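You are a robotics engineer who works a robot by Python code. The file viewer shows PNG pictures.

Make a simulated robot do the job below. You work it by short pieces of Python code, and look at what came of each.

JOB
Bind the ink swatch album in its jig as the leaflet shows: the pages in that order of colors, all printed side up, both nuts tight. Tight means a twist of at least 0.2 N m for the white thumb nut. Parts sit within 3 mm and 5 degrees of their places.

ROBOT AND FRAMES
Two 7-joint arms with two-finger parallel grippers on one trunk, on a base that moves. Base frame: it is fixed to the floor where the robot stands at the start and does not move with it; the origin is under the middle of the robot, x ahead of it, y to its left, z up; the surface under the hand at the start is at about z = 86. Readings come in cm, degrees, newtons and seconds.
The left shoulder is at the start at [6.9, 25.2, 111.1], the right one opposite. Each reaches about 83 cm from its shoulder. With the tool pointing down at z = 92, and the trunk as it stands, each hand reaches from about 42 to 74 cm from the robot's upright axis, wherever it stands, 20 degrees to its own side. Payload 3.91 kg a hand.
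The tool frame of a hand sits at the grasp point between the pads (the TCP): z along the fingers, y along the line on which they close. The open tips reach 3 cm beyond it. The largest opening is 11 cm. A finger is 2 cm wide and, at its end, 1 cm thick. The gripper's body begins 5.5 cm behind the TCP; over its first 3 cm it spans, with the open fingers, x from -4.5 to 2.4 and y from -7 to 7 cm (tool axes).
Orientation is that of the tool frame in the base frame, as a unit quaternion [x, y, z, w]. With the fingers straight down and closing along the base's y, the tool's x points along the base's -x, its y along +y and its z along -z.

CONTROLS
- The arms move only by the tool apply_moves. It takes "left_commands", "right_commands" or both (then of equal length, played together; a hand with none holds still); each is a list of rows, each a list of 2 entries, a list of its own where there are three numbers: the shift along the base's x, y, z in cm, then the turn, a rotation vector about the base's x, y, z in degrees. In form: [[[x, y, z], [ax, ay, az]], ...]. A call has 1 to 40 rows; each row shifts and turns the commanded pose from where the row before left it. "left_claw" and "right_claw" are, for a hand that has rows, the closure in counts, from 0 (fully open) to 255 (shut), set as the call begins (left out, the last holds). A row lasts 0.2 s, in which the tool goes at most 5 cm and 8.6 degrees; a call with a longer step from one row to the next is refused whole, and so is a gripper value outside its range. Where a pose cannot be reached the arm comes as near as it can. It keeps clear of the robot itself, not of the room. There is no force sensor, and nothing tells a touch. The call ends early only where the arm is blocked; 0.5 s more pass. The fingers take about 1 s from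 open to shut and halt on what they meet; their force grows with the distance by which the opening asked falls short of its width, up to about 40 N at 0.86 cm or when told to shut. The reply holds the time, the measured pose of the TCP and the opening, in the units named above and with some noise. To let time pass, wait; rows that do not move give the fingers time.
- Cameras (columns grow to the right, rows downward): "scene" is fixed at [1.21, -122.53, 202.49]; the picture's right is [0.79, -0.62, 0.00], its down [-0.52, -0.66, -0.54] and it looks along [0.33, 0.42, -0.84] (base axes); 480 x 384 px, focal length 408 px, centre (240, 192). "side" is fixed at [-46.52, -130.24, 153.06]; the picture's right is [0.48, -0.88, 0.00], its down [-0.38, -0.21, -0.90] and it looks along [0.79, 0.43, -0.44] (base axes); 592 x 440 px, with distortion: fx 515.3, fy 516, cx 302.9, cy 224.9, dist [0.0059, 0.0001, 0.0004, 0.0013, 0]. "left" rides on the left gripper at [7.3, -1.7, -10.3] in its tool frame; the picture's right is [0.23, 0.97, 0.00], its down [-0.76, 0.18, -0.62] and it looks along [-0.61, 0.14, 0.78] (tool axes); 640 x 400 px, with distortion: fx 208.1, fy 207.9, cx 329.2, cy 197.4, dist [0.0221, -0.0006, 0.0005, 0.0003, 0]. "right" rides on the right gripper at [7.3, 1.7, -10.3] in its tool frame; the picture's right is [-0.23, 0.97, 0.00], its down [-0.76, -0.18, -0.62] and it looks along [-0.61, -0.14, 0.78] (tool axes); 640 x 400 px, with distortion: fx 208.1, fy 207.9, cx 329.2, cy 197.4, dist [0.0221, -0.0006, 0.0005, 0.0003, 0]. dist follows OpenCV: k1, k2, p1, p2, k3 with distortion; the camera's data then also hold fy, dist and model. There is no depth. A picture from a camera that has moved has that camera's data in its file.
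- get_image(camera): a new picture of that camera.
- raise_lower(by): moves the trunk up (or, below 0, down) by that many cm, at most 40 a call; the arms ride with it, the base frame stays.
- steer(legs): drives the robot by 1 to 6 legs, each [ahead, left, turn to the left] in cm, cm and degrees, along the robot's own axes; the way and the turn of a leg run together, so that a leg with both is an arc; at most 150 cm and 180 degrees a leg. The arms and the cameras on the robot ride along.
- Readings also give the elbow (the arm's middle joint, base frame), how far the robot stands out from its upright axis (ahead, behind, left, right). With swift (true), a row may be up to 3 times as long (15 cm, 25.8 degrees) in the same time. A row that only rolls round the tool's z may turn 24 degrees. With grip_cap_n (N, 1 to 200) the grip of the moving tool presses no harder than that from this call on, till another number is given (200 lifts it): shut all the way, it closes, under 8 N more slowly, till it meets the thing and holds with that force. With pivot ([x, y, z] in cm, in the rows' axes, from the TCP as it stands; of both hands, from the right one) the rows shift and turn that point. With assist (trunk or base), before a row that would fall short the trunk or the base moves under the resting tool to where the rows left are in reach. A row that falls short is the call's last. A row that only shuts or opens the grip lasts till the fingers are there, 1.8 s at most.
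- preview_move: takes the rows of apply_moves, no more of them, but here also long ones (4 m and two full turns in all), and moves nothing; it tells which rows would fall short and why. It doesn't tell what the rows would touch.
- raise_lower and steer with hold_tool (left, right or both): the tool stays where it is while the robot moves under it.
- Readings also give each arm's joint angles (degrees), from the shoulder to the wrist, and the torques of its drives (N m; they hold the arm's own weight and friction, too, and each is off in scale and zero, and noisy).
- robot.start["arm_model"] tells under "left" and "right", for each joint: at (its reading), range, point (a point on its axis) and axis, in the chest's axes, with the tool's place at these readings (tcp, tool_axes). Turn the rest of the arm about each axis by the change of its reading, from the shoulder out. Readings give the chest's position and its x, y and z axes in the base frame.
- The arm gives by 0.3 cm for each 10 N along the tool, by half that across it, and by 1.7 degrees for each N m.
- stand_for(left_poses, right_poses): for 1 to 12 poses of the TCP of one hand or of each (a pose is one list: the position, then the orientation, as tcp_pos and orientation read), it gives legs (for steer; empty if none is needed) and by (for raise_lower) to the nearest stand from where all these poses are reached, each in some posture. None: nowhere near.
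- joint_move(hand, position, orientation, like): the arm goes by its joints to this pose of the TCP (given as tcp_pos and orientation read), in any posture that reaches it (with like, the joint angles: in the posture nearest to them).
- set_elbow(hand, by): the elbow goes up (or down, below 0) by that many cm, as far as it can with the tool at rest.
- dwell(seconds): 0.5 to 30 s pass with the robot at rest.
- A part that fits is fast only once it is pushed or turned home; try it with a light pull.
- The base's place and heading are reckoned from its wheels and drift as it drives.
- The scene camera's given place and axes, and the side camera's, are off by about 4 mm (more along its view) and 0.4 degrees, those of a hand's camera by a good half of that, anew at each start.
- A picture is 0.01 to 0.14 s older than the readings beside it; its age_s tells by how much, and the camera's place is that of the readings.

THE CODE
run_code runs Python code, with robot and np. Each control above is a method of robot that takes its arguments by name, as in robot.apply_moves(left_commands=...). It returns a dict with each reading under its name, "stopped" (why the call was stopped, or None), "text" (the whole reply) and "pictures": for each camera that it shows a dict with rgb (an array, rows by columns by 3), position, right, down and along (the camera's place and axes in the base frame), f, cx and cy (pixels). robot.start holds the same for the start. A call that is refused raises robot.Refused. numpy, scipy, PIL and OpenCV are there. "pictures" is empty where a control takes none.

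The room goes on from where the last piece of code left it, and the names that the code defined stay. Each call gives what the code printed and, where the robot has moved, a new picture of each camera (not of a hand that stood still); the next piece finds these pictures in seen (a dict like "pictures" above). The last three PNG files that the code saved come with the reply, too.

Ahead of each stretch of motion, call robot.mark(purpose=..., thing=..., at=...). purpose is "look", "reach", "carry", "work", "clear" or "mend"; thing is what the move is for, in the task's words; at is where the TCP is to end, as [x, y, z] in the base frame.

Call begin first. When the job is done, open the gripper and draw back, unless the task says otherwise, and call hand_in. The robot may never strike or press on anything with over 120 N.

Request:
begin()

```text
The code runs in /workdir/runs/start0.
time_s: 0.0
left_tcp_pos: [36.48, -3.67, 111.72]
left_orientation: [0.0, 1.0, 0.0, -0.001]
left_gripper_width: 10.99
left_joint angles: [138.2, 6.5, -74.9, 100.1, -67.6, 102.7, -81.2]
left_joint torques: [17.47, 3.01, 8.76, -1.32, 0.0, 0.04, -0.11]
left_elbow: [38.18, 26.16, 122.7]
right_tcp_pos: [28.11, -41.11, 114.53]
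right_orientation: [0.001, 1.0, 0.001, 0.001]
right_gripper_width: 10.99
right_joint angles: [60.2, 120.6, -2.1, 125.4, 130.3, -98.4, 29.3]
right_joint torques: [4.25, 9.37, 5.58, -4.91, -0.12, -0.05, 0.2]
right_elbow: [0.98, -53.81, 127.0]
trunk travel left (down, up): [-37.5, 13.9]
robot x, y, heading: [0.1, 0.04, -0.1]
stands out: [45.1, 30.0, 32.2, 61.9]
chest position: [5.13, -0.01, 112.05]
chest axes: [[0.8749, 0.0, -0.4843], [0.0, 1.0, 0.0], [0.4843, 0.0, 0.8749]]
at 0 s; pictures: scene, right, left, side
```

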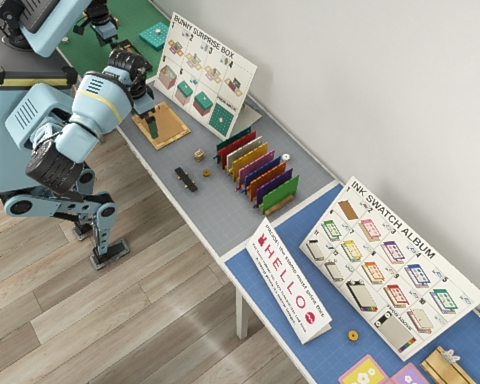

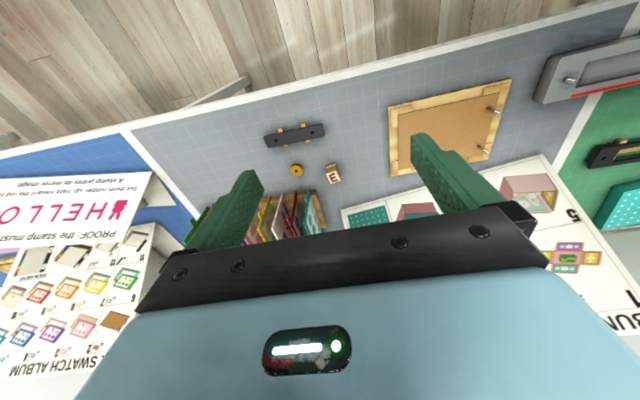

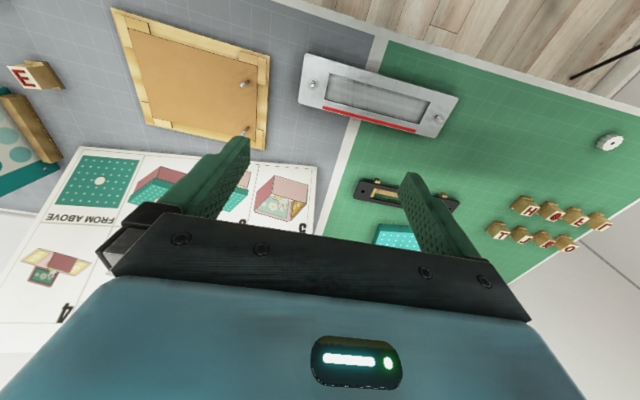

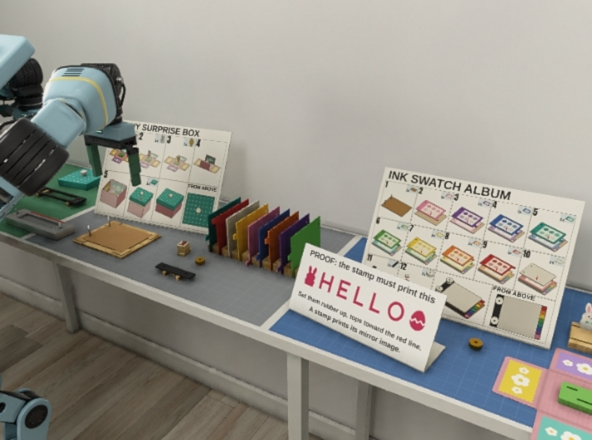

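```python
from PIL import Image
import cv2, os
print(robot.start.keys())
P=robot.start['pictures']
for k,v in P.items():
    print(k,{a:(b if a!='rgb' else b.shape) for a,b in v.items()})
def crop(img,box,s,name):
    im=Image.fromarray(img).crop(box)
    im=im.resize((im.width*s,im.height*s),Image.LANCZOS); im.save(name)
crop(P['side']['rgb'],(365,155,592,355),6,'a.png')
crop(P['scene']['rgb'],(295,165,480,365),6,'b.png')
crop(P['side']['rgb'],(60,170,340,310),5,'c.png')
print(robot.start['arm_model'])
```

```text
dict_keys(['stopped', 'text', 'time_s', 'left_tcp_pos', 'left_orientation', 'left_gripper_width', 'left_joint angles', 'left_joint torques', 'left_elbow', 'right_tcp_pos', 'right_orientation', 'right_gripper_width', 'right_joint angles', 'right_joint torques', 'right_elbow', 'trunk travel left (down, up)', 'robot x, y, heading', 'stands out', 'chest position', 'chest axes', 'pictures', 'arm_model'])
scene {'position': array([   1.21, -122.53,  202.49]), 'right': array([ 0.7884, -0.6151,  0.    ]), 'down': array([-0.5184, -0.6645, -0.5382]), 'along': array([ 0.3311,  0.4244, -0.8428]), 'f': 407.6, 'cx': 240.0, 'cy': 192.0, 'age_s': 0.069, 'rgb': (384, 480, 3)}
right {'position': array([ 20.91, -39.43, 124.84]), 'right': array([2.276e-01, 9.737e-01, 7.000e-04]), 'down': array([ 0.7604, -0.1782,  0.6245]), 'along': array([ 0.6082, -0.1417, -0.781 ]), 'f': 208.1, 'cx': 329.2, 'cy': 197.4, 'fy': 207.9, 'dist': array([ 0.0221, -0.0006,  0.0005,  0.0003,  0.    ]), 'model': 'radial', 'age_s': 0.033, 'rgb': (400, 640, 3)}
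left {'position': array([ 29.12,  -5.38, 121.94]), 'right': array([-0.2289,  0.9734,  0.0011]), 'down': array([0.7614, 0.1784, 0.6233]), 'along': array([ 0.6065,  0.1435, -0.782 ]), 'f': 208.1, 'cx': 329.2, 'cy': 197.4, 'fy': 207.9, 'dist': array([ 0.0221, -0.0006,  0.0005,  0.0003,  0.    ]), 'model': 'radial', 'age_s': 0.027, 'rgb': (400, 640, 3)}
side {'position': array([ -46.52, -130.24,  153.06]), 'right': array([ 0.4802, -0.8771,  0.    ]), 'down': array([-0.3841, -0.2103, -0.899 ]), 'along': array([ 0.7885,  0.4317, -0.438 ]), 'f': 515.3, 'cx': 302.9, 'cy': 224.9, 'fy': 516.0, 'dist': array([0.0059, 0.0001, 0.0004, 0.0013, 0.    ]), 'model': 'radial', 'age_s': 0.087, 'rgb': (440, 592, 3)}
{'left': {'at': [138.21, 6.48, -74.86, 100.14, -67.55, 102.75, -81.2], 'range': [[-66.0, 170.0], [-23.0, 147.0], [-147.0, 147.0], [2.0, 144.0], [-164.0, 164.0], [-115.0, 115.0], [-172.0, 172.0]], 'point': [[2.0, 18.2, 0.0], [2.0, 25.2, 0.0], [8.61, 26.33, 7.4], [23.67, 26.08, 25.42], [23.23, 16.43, 28.93], [18.29, -3.71, 31.46], [20.95, -3.71, 26.64]], 'axis': [[0.0, -1.0, 0.0], [-0.7456, 0.0, 0.6664], [-0.6622, -0.1129, -0.7408], [0.7393, -0.2596, -0.6213], [0.2368, 0.964, -0.1209], [0.8648, -0.1525, 0.4783], [-0.484, -0.0002, 0.8751]], 'slides': [False, False, False, False, False, False, False], 'tcp': [27.48, -3.7, 14.83], 'tool_axes': [[-0.8751, -0.0005, -0.484], [-0.0006, 1.0, -0.0001], [0.484, 0.0002, -0.8751]]}, 'right': {'at': [60.22, 120.64, -2.13, 125.36, 130.27, -98.37, 29.28], 'range': [[-66.0, 170.0], [-23.0, 147.0], [-147.0, 147.0], [2.0, 144.0], [-164.0, 164.0], [-115.0, 115.0], [-172.0, 172.0]], 'point': [[2.0, -18.2, 0.0], [2.0, -25.2, 0.0], [-2.42, -33.79, 2.53], [-11.15, -53.89, 10.98], [-4.6, -51.29, 18.46], [9.67, -41.21, 29.91], [12.35, -41.2, 25.1]], 'axis':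 [[0.0, -1.0, 0.0], [-0.4967, 0.0, -0.8679], [-0.4423, -0.8604, 0.2531], [-0.7278, 0.5093, 0.4593], [0.6834, 0.4824, 0.5479], [0.4266, -0.873, 0.2365], [0.4866, 0.0011, -0.8736]], 'slides': [False, False, False, False, False, False, False], 'tcp': [18.92, -41.19, 13.31], 'tool_axes': [[-0.8736, 0.0014, -0.4866], [0.0007, 1.0, 0.0017], [0.4866, 0.0011, -0.8736]]}}
at 0 s; pictures: a.png, b.png, c.png
```

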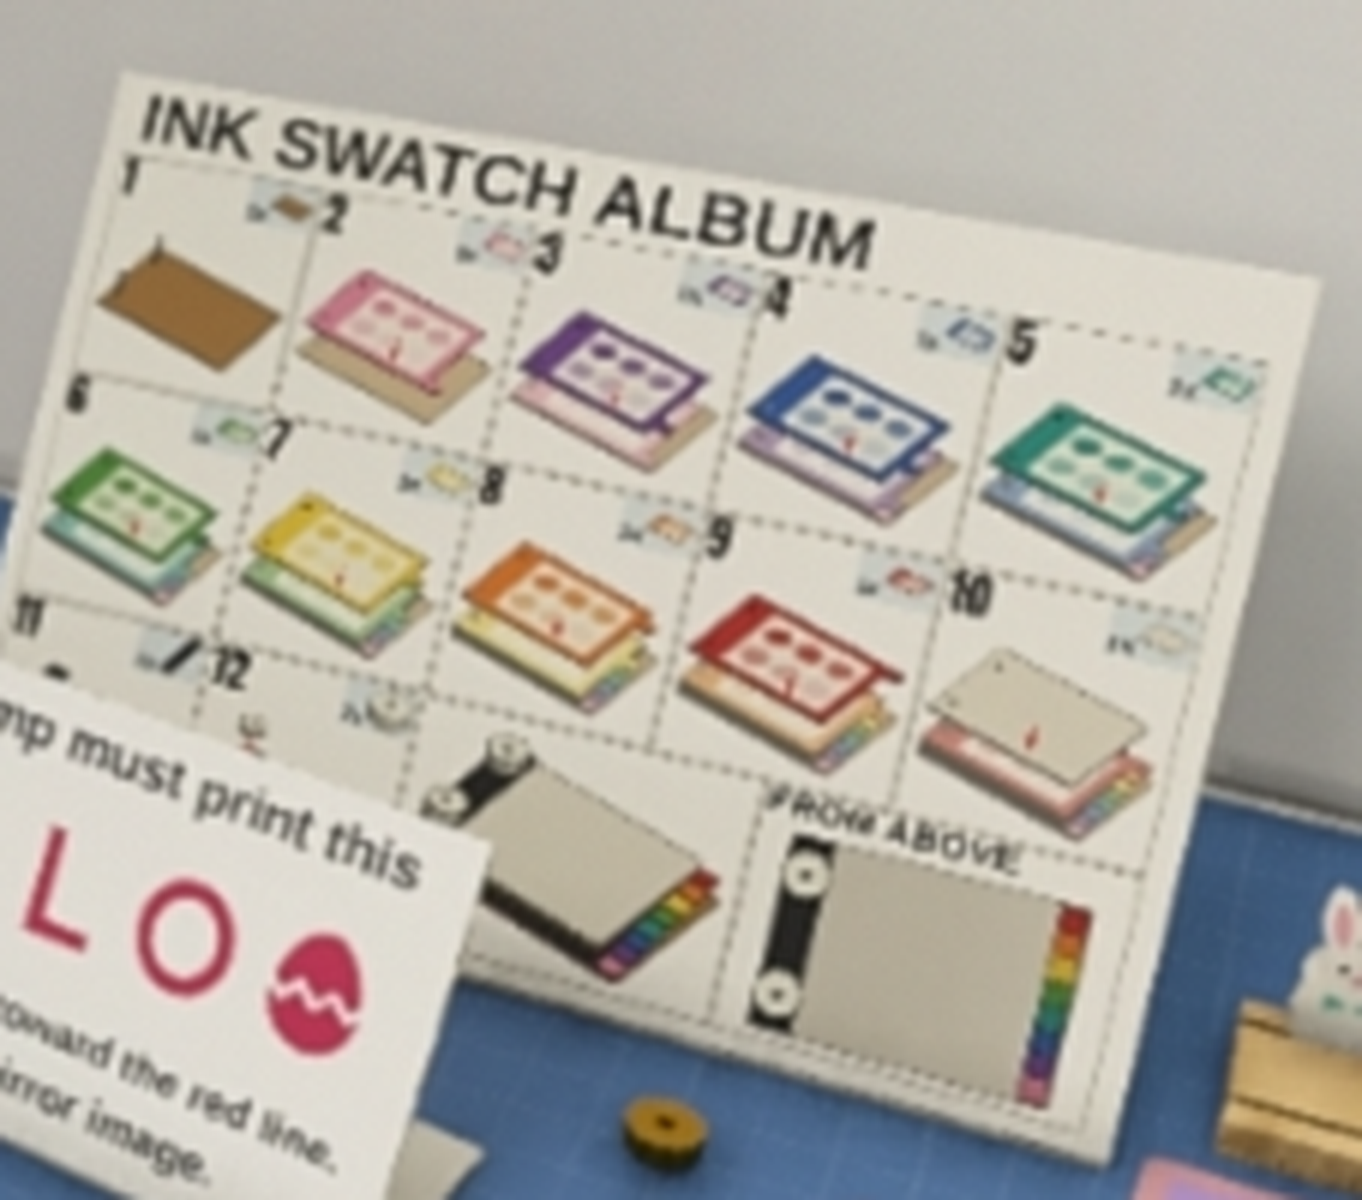

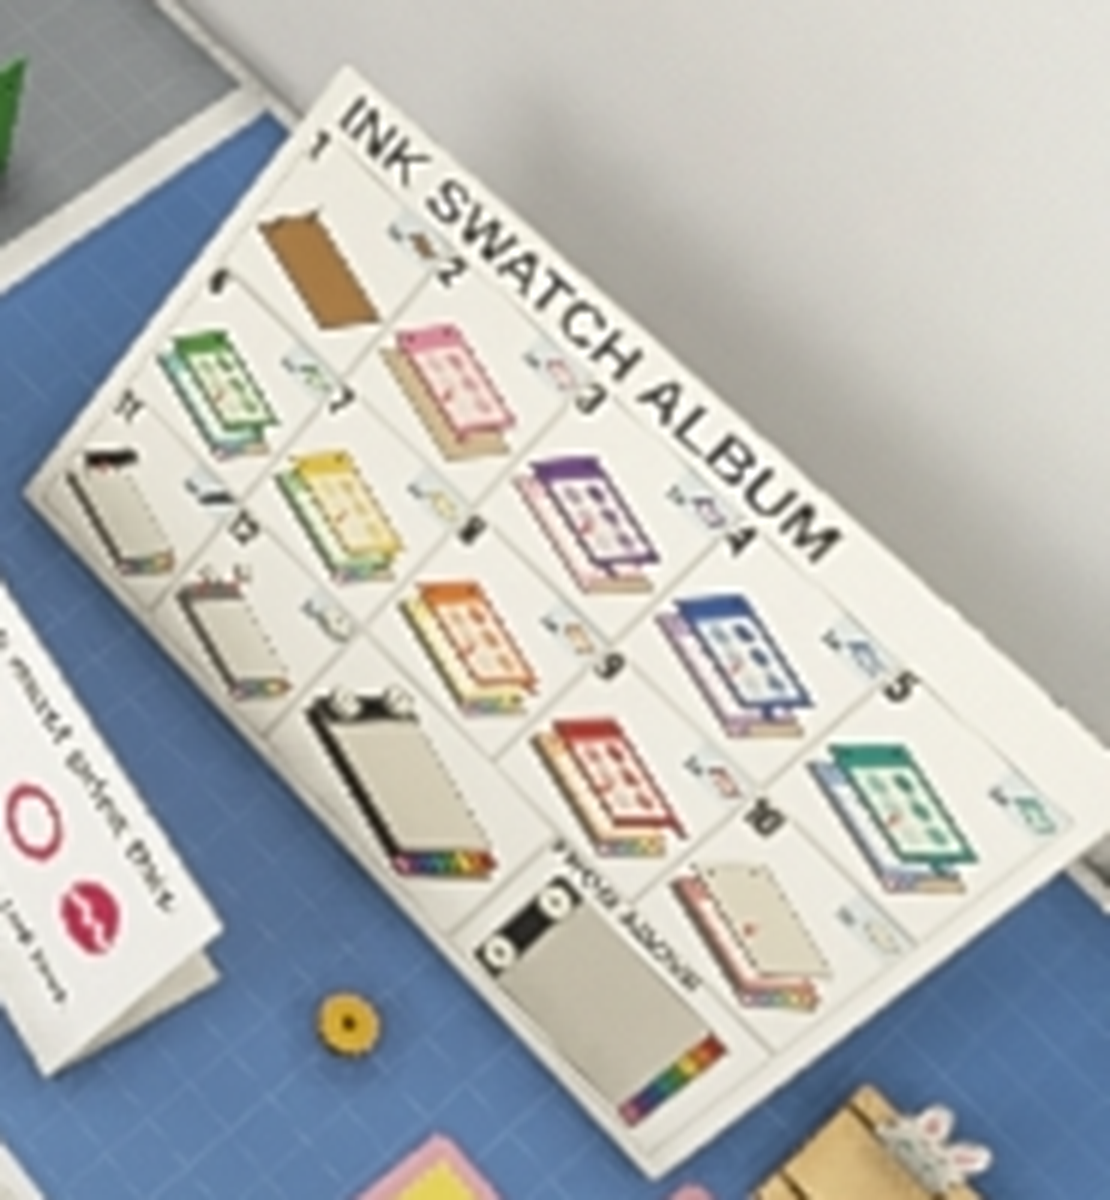

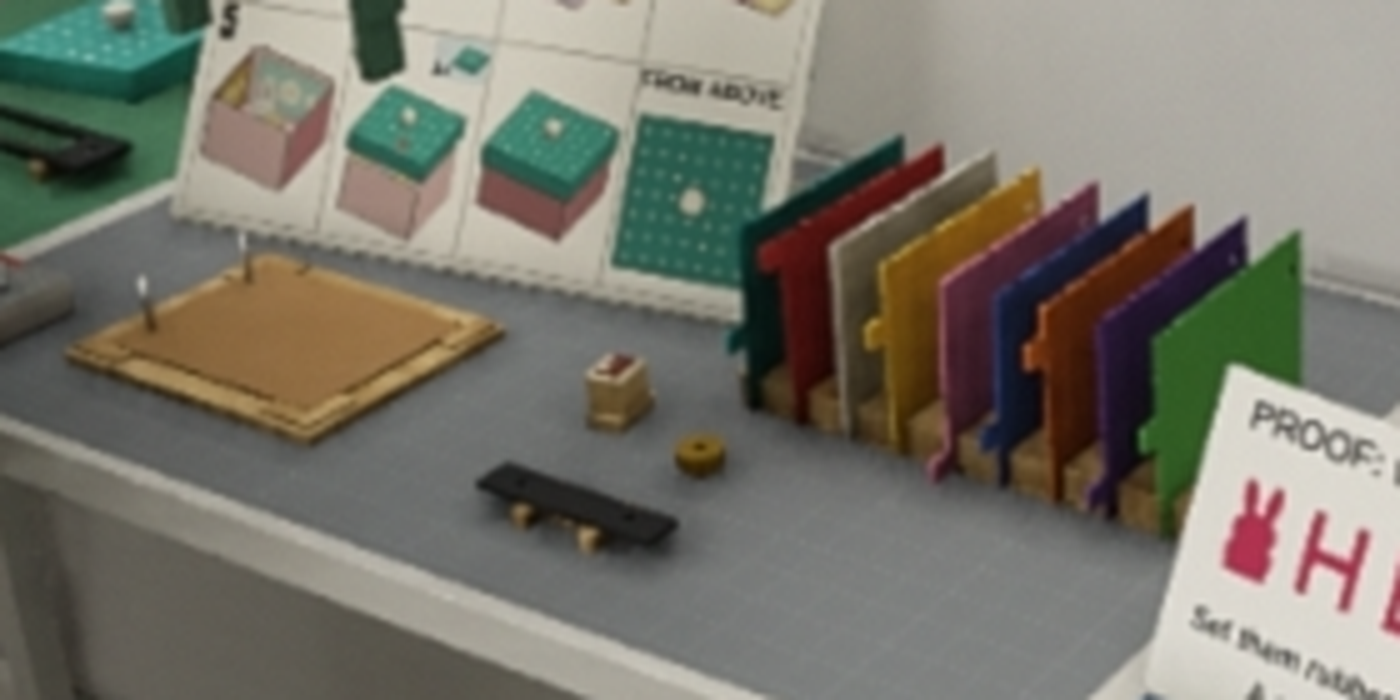

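```python
crop(P['scene']['rgb'],(120,90,320,230),7,'a.png')
crop(P['right']['rgb'],(170,60,530,260),4,'b.png')
crop(P['left']['rgb'],(0,0,640,270),2,'c.png')
```

```text
at 0 s; pictures: a.png, b.png, c.png
```

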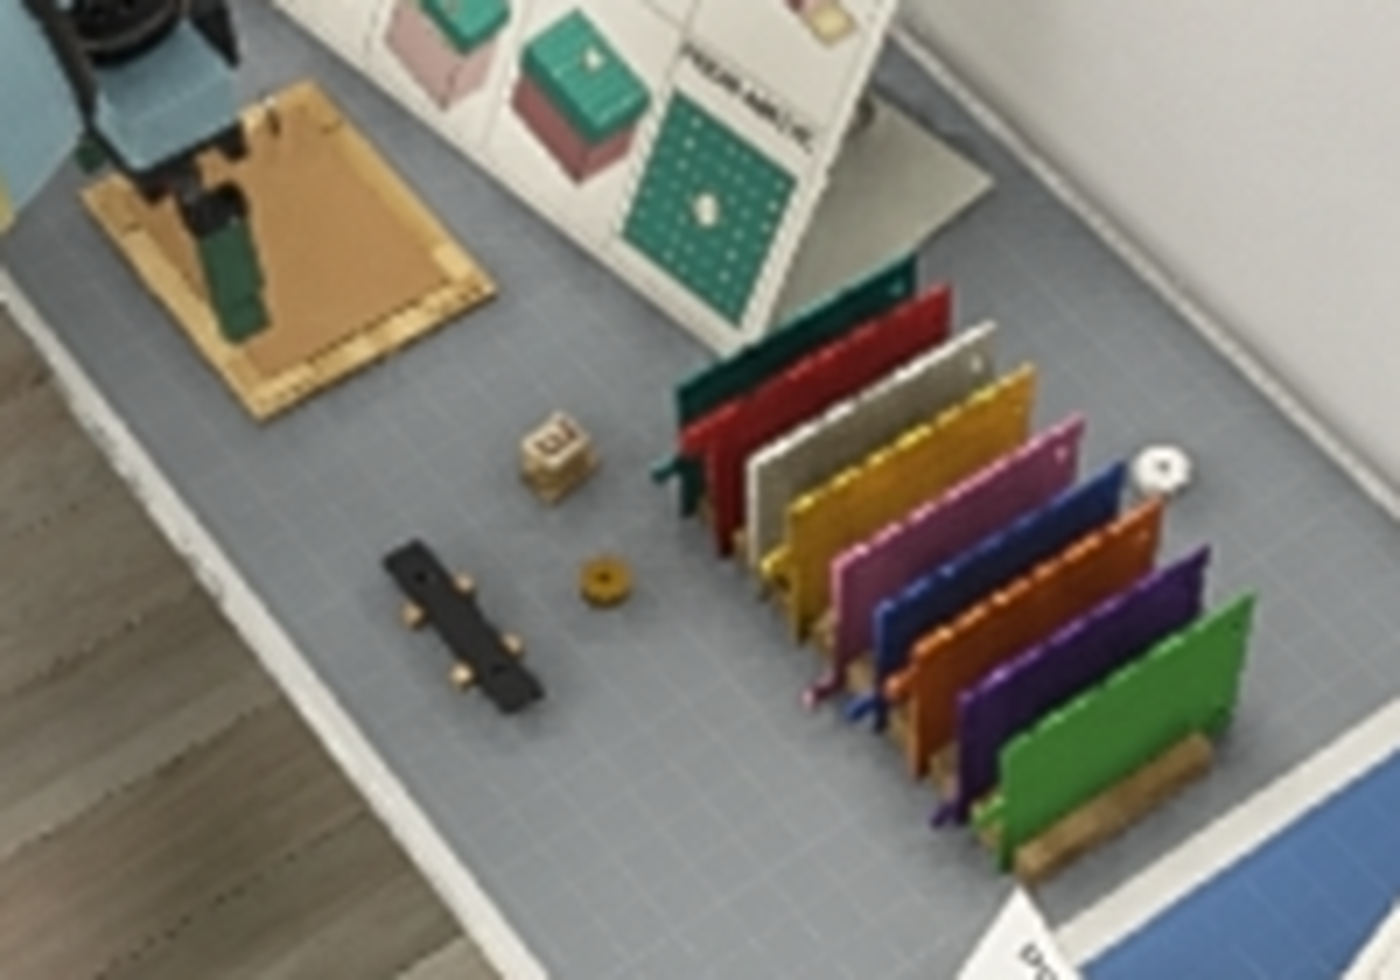

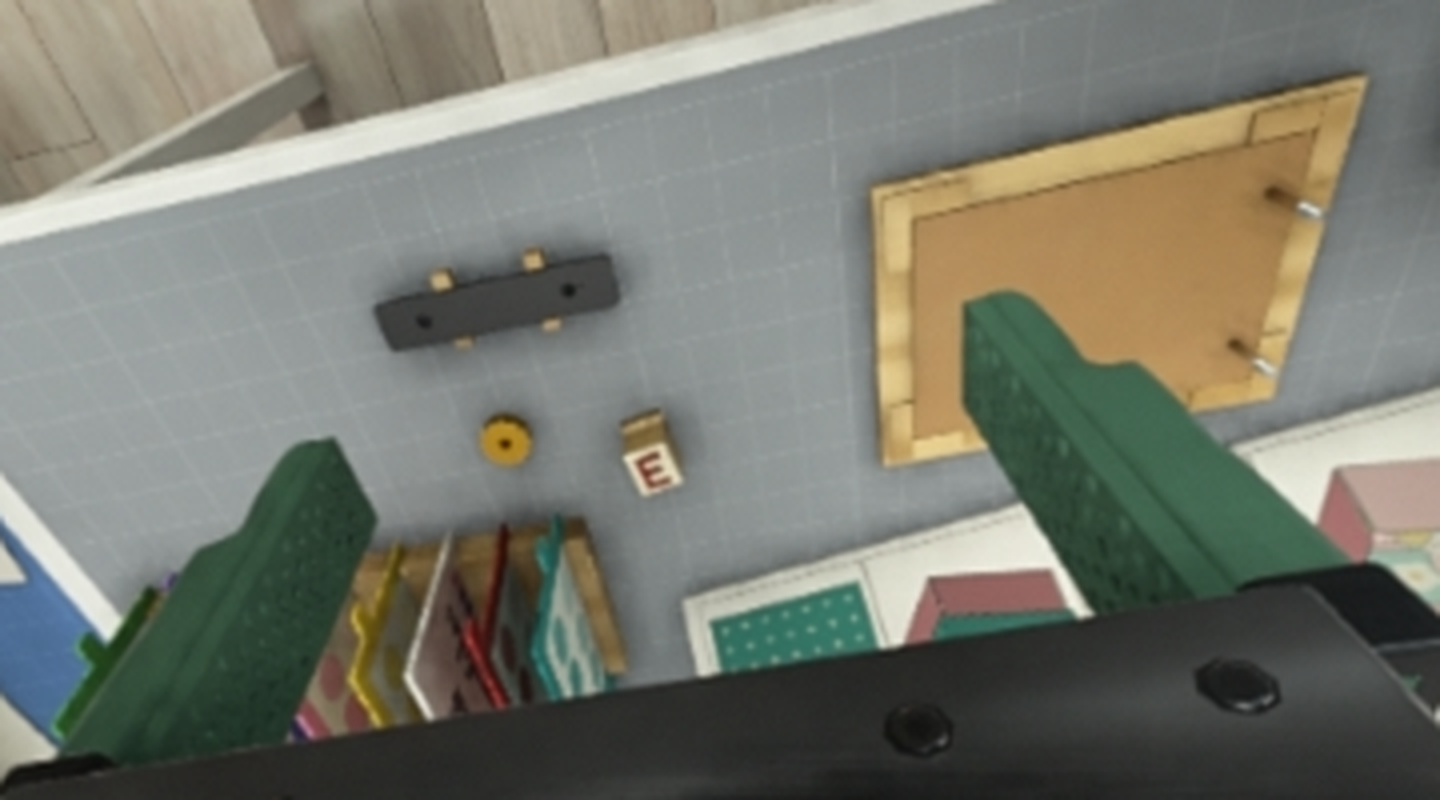

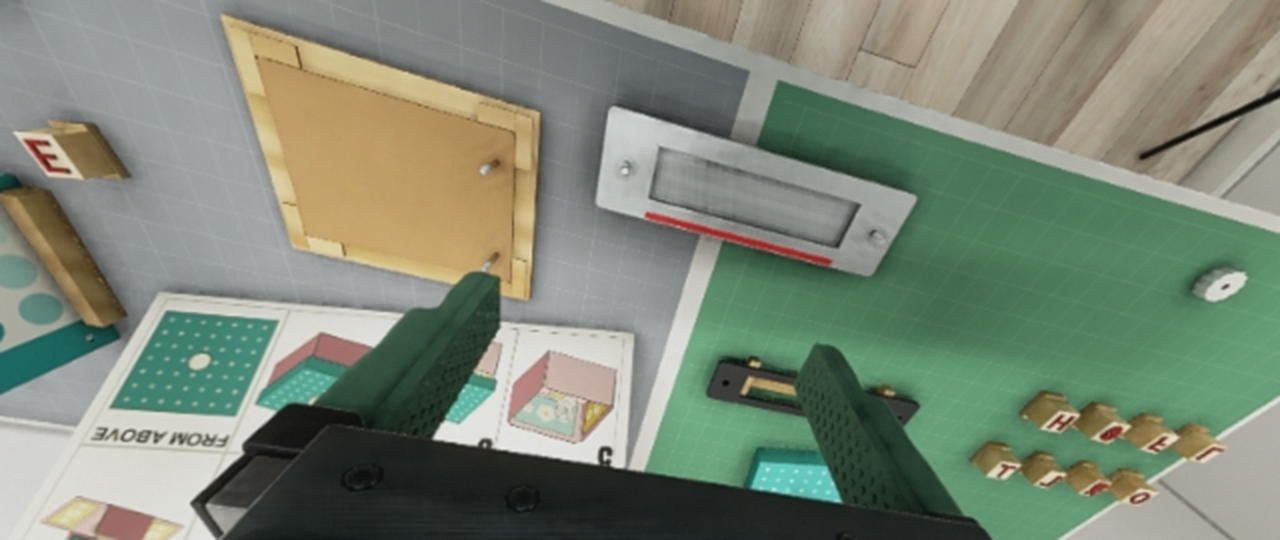

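```python
from scipy.spatial.transform import Rotation as Rot
from scipy.optimize import least_squares
import time, pickle
np.set_printoptions(precision=3,suppress=True,linewidth=160)
def grab(cam,n=6):
    L=[];rs=[]
    for i in range(n):
        r=robot.get_image(camera=cam); L.append(r['pictures'][cam]); rs.append(r)
    d=dict(L[-1]); d['rgb']=np.clip(np.mean([p['rgb'].astype(float) for p in L],0)+.5,0,255).astype(np.uint8)
    for k in ['position','right','down','along']:
        d[k]=np.mean([p[k] for p in L],0)
    d['rs']=[{k:v for k,v in r.items() if k not in('pictures',)} for r in rs]
    return d
def Kd(c):
    K=np.array([[c['f'],0,c['cx']],[0,c.get('fy',c['f']),c['cy']],[0,0,1.]]); return K,np.array(c.get('dist',np.zeros(5)),float)
def Rc(c):
    M=np.array([c['right'],c['down'],c['along']]).T
    U,S,V=np.linalg.svd(M); return U@V
def ray(c,uv):
    K,d=Kd(c); p=cv2.undistortPoints(np.array([[uv]],float),K,d)[0,0]
    v=Rc(c)@np.array([p[0],p[1],1]); return v/np.linalg.norm(v)
def proj(c,X):
    X=np.atleast_2d(np.array(X,float)); K,d=Kd(c)
    Y=(X-c['position'])@Rc(c)
    return cv2.projectPoints(Y,np.zeros(3),np.zeros(3),K,d)[0][:,0]
def onz(c,uv,z):
    v=ray(c,uv); return c['position']+v*(z-c['position'][2])/v[2]
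def tri(obs):
    A=np.zeros((3,3));b=np.zeros(3)
    for c,uv in obs:
        v=ray(c,uv); w=(c['f']/ (np.linalg.norm(c['position']-np.array([45,-30,88]))))**2
        M=(np.eye(3)-np.outer(v,v))*w; A+=M; b+=M@c['position']
    X=np.linalg.solve(A,b)
    return X,[np.round(proj(c,X)[0]-np.array(uv),1) for c,uv in obs]
def zoom(c,box,s,name,pts=None,step=10,gamma=1.0):
    img=c['rgb'] if isinstance(c,dict) else c
    x0,y0,x1,y1=box
    im=cv2.resize(img[y0:y1,x0:x1],None,fx=s,fy=s,interpolation=cv2.INTER_CUBIC)
    if gamma!=1: im=(255*(im/255.)**gamma).astype(np.uint8)
    im=np.ascontiguousarray(im)
    for x in range((x0//step+1)*step,x1,step):
        X=int((x-x0+.5)*s); cv2.line(im,(X,0),(X,8),(255,0,0),1); cv2.putText(im,str(x),(X-12,20),0,.4,(255,0,0),1)
    for y in range((y0//step+1)*step,y1,step):
        Y=int((y-y0+.5)*s); cv2.line(im,(0,Y),(8,Y),(255,0,0),1); cv2.putText(im,str(y),(10,Y+4),0,.4,(255,0,0),1)
    if pts is not None:
        for p in pts:
            cv2.drawMarker(im,(int((p[0]-x0+.5)*s),int((p[1]-y0+.5)*s)),(0,255,255),cv2.MARKER_CROSS,9,1)
    if name: Image.fromarray(im).save(name)
    return im
C0={k:grab(k,8) for k in ['scene','side','left','right']}
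print(C0['right']['rs'][-1]['text'])
print(np.array([r['right_tcp_pos'] for r in C0['right']['rs']]))
print(np.array([r['right_joint torques'] for r in C0['right']['rs']]))
zoom(C0['left'],(100,0,280,160),8,'a.png')
zoom(C0['right'],(375,65,525,185),9,'b.png')
zoom(C0['side'],(65,205,205,290),10,'c.png')
```

```text
taken
Traceback (most recent call last):
  File "code3", line 53, in <module>
    print(np.array([r['right_tcp_pos'] for r in C0['right']['rs']]))
                    ~^^^^^^^^^^^^^^^^^
KeyError: 'right_tcp_pos'
at 0 s; pictures: none, as the robot has not moved
```

```python
print(C0['right']['rs'][-1], C0['right']['position'])
zoom(C0['left'],(100,0,280,160),8,'a.png')
zoom(C0['right'],(375,65,525,185),9,'b.png')
zoom(C0['side'],(65,205,205,290),10,'c.png')
```

```text
{'stopped': None, 'text': 'taken', 'taken': ''} [ 20.91 -39.43 124.84]
at 0 s; pictures: a.png, b.png, c.png
```

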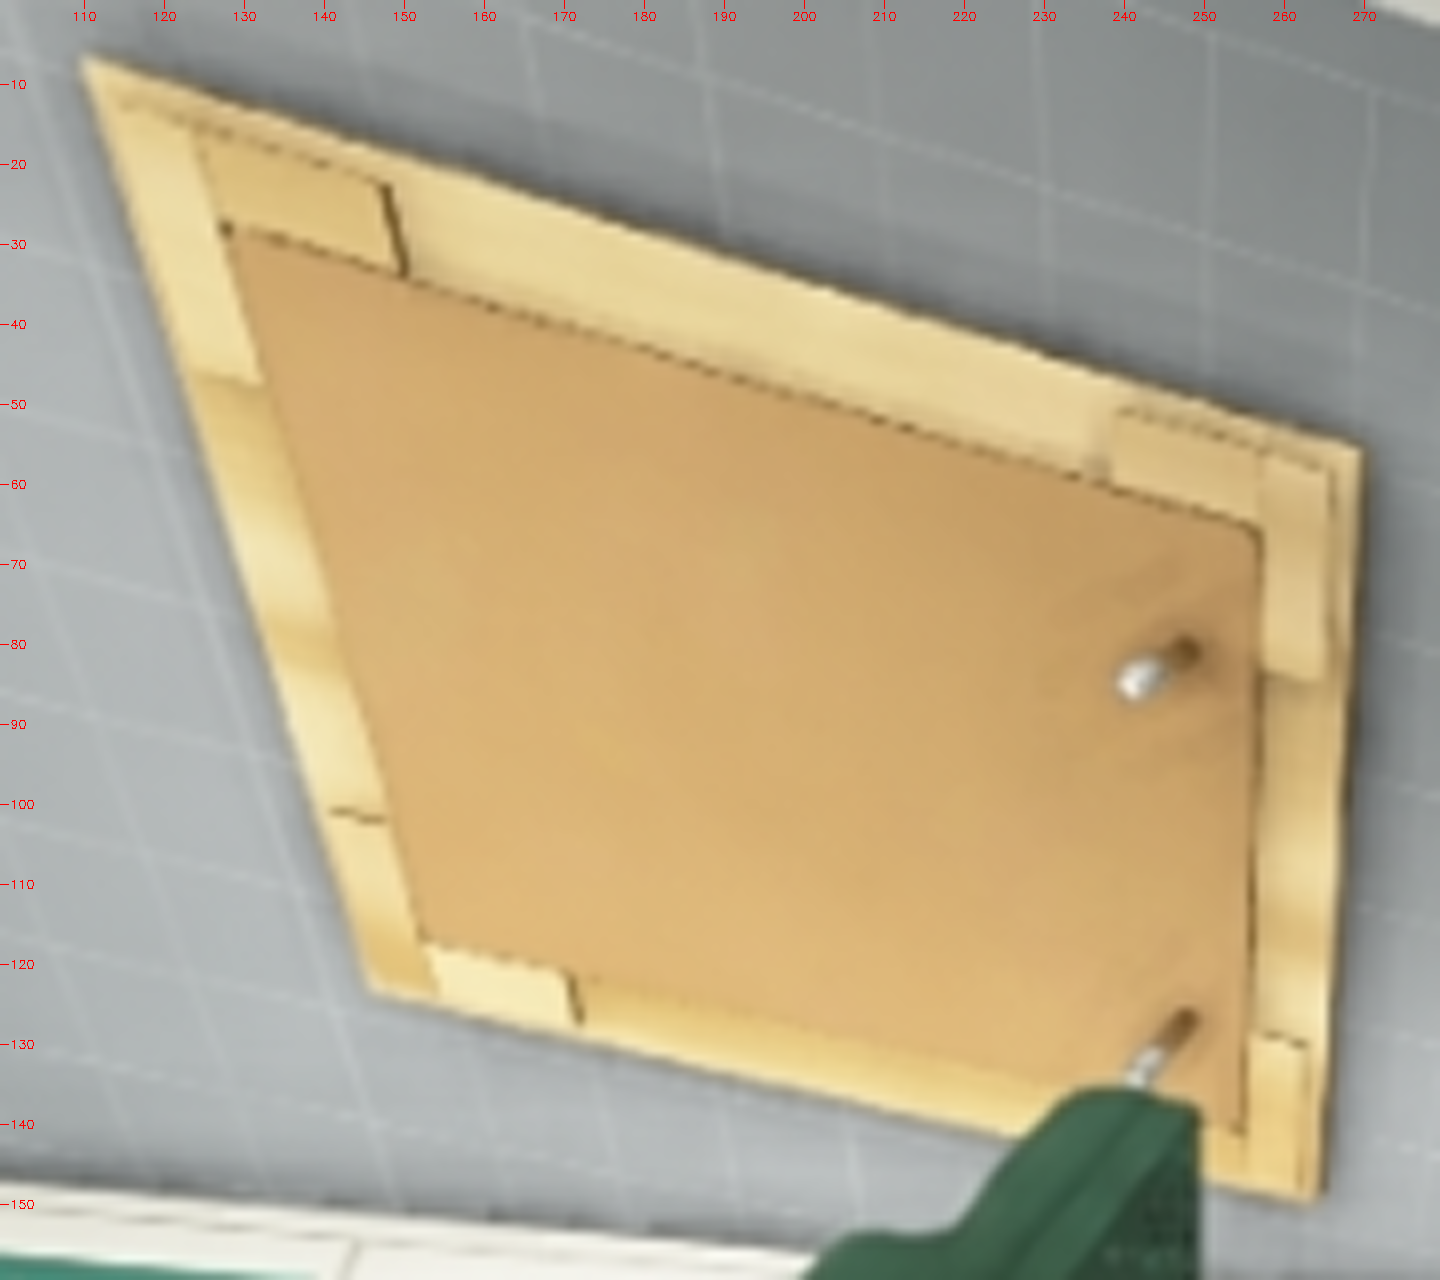

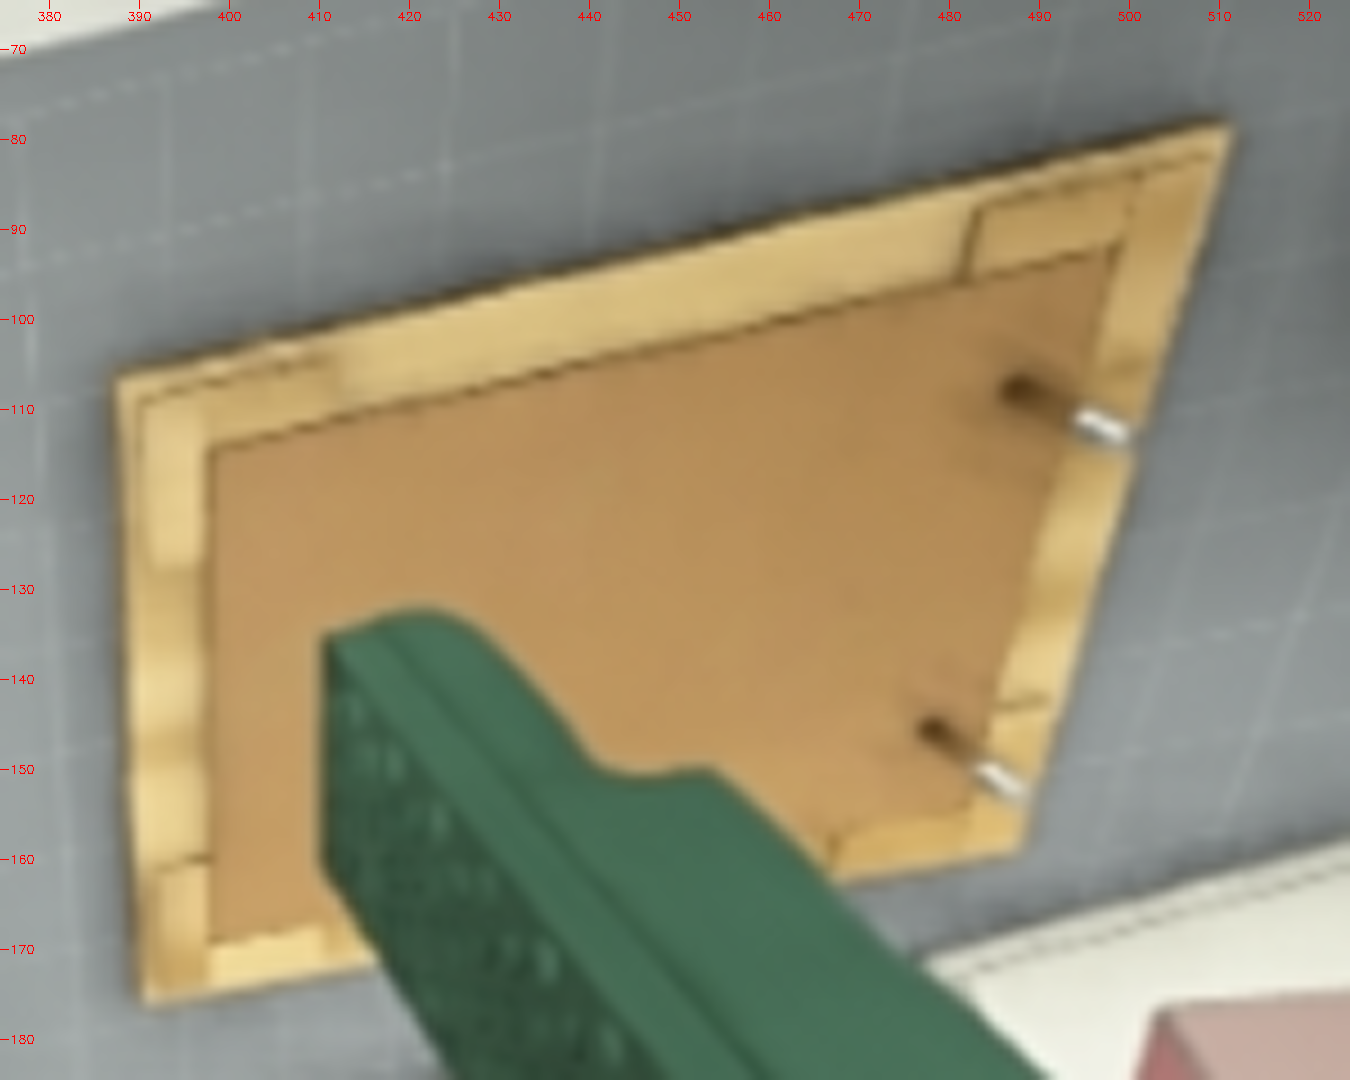

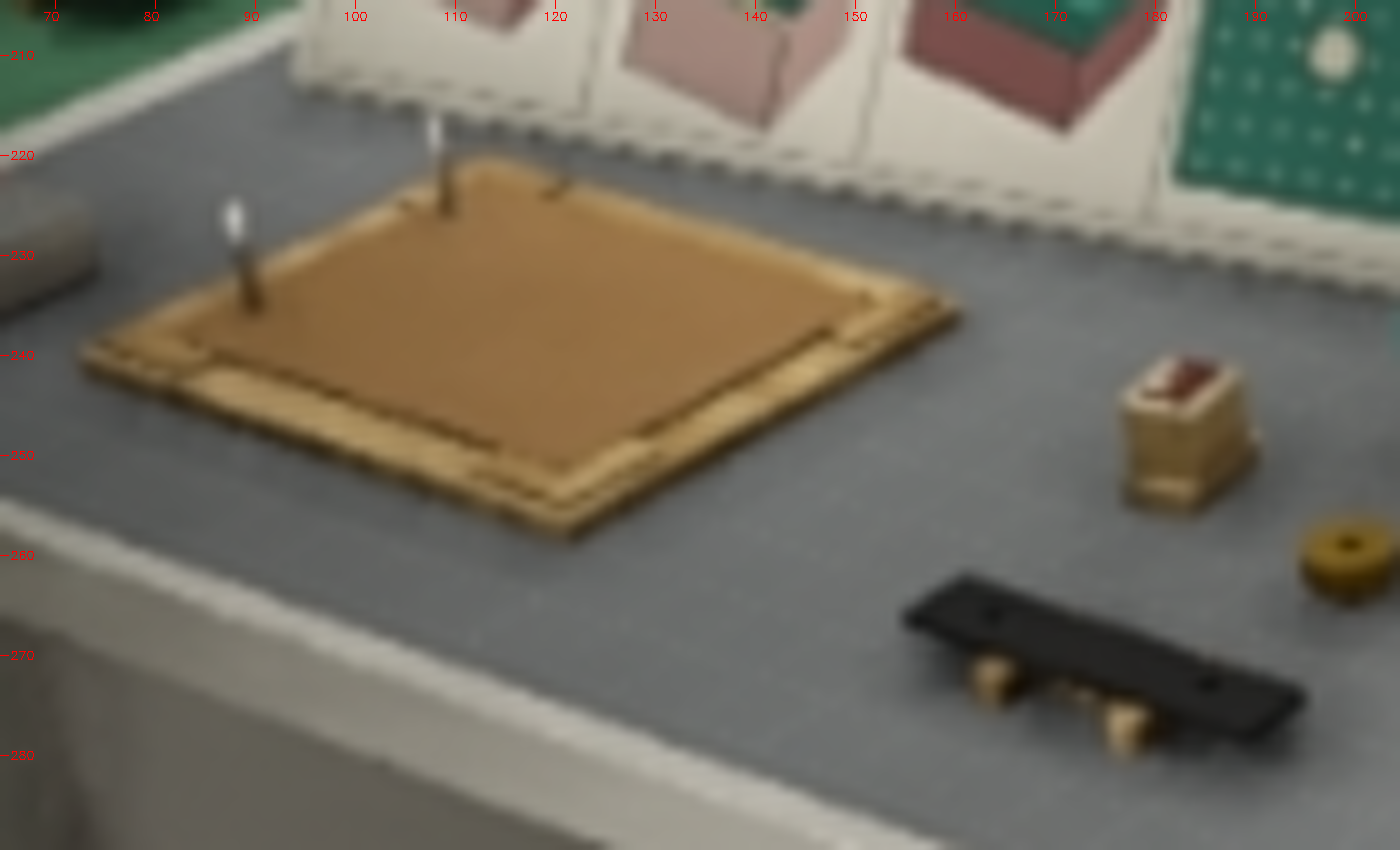

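```python
L,Rr,S,SC=C0['left'],C0['right'],C0['side'],C0['scene']
def z2p(box,s,X,Y): return (box[0]+X/s-.5, box[1]+Y/s-.5)
l=lambda X,Y:(L,z2p((100,0),8,X,Y)); r=lambda X,Y:(Rr,z2p((375,65),9,X,Y)); s=lambda X,Y:(S,z2p((65,205),10,X,Y))
pts={'jig nr':[l(82,57),r(114,378),s(570,527)],
'jig nl':[l(1364,450),r(1234,120),s(80,352)],
'jig fl':[l(1326,1202),r(1022,848),s(490,155)],
'jig fr':[l(368,990),r(142,1006),s(963,305)],
'cov nr':[l(222,224),r(207,452),s(562,472)],
'cov nl':[l(1260,530),r(1122,246),s(170,338)],
'cov fr':[l(422,942),r(208,944),s(868,300)],
'postN base':[l(1183,654),r(1016,389),s(251,303)],
'postN tip':[l(1134,683),r(1122,432),s(233,206)],
'postF base':[l(1186,1023),r(932,729),s(446,208)],
'postF tip':[r(1018,791),s(434,120)]}
for k,v in pts.items(): print(k,*tri(v), tri(v[:2])[0])
zoom(C0['scene'],(205,115,310,225),12,'a.png')
zoom(C0['side'],(195,185,335,290),10,'b.png')
zoom(C0['right'],(175,110,350,255),8,'c.png')
```

```text
jig nr [ 33.476 -32.048  86.467] [array([ 0.2, -0.2]), array([-0.6,  1. ]), array([-1.1,  0.2])] [ 33.395 -31.971  86.565]
jig nl [ 33.754 -12.777  86.635] [array([-0.2,  0. ]), array([-1.2,  1.5]), array([-1.7,  0.3])] [ 33.648 -12.711  86.691]
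jig fl [ 48.428 -12.869  86.535] [array([-0. ,  0.3]), array([-1. ,  0.8]), array([-1.6,  0.4])] [ 48.22  -12.822  86.702]
jig fr [ 48.101 -32.249  86.558] [array([ 0.6, -0. ]), array([-0.7,  0.4]), array([-0.8, -0.1])] [ 47.94  -32.148  86.775]
cov nr [ 35.062 -30.404  86.952] [array([ 0.2, -0.2]), array([-0.4,  0.6]), array([-0.5,  0.1])] [ 35.018 -30.364  87.018]
cov nl [ 35.358 -14.407  86.885] [array([0.1, 0.3]), array([-2. ,  1.4]), array([-2. , -0.2])] [ 35.197 -14.335  87.156]
cov fr [ 46.439 -30.612  87.018] [array([ 0.1, -0.7]), array([0. , 0.5]), array([0., 0.])] [ 46.448 -30.618  87.002]
postN base [ 37.49  -15.676  87.214] [array([ 0.1, -0.5]), array([-0.8,  1.3]), array([-1. ,  0.2])] [ 37.414 -15.635  87.264]
postN tip [ 37.438 -15.621  90.193] [array([-0.1, -0.3]), array([-1. ,  1.5]), array([-1.4,  0.4])] [ 37.335 -15.561  90.235]
postF base [ 44.512 -15.718  87.173] [array([ 0.1, -0.3]), array([-0.6,  0.9]), array([-0.9,  0.2])] [ 44.415 -15.683  87.25 ]
postF tip [ 44.731 -15.45   89.789] [array([-0.8,  1. ]), array([-1.2,  0.4])] [ 44.731 -15.45   89.789]
at 0 s; pictures: a.png, b.png, c.png
```

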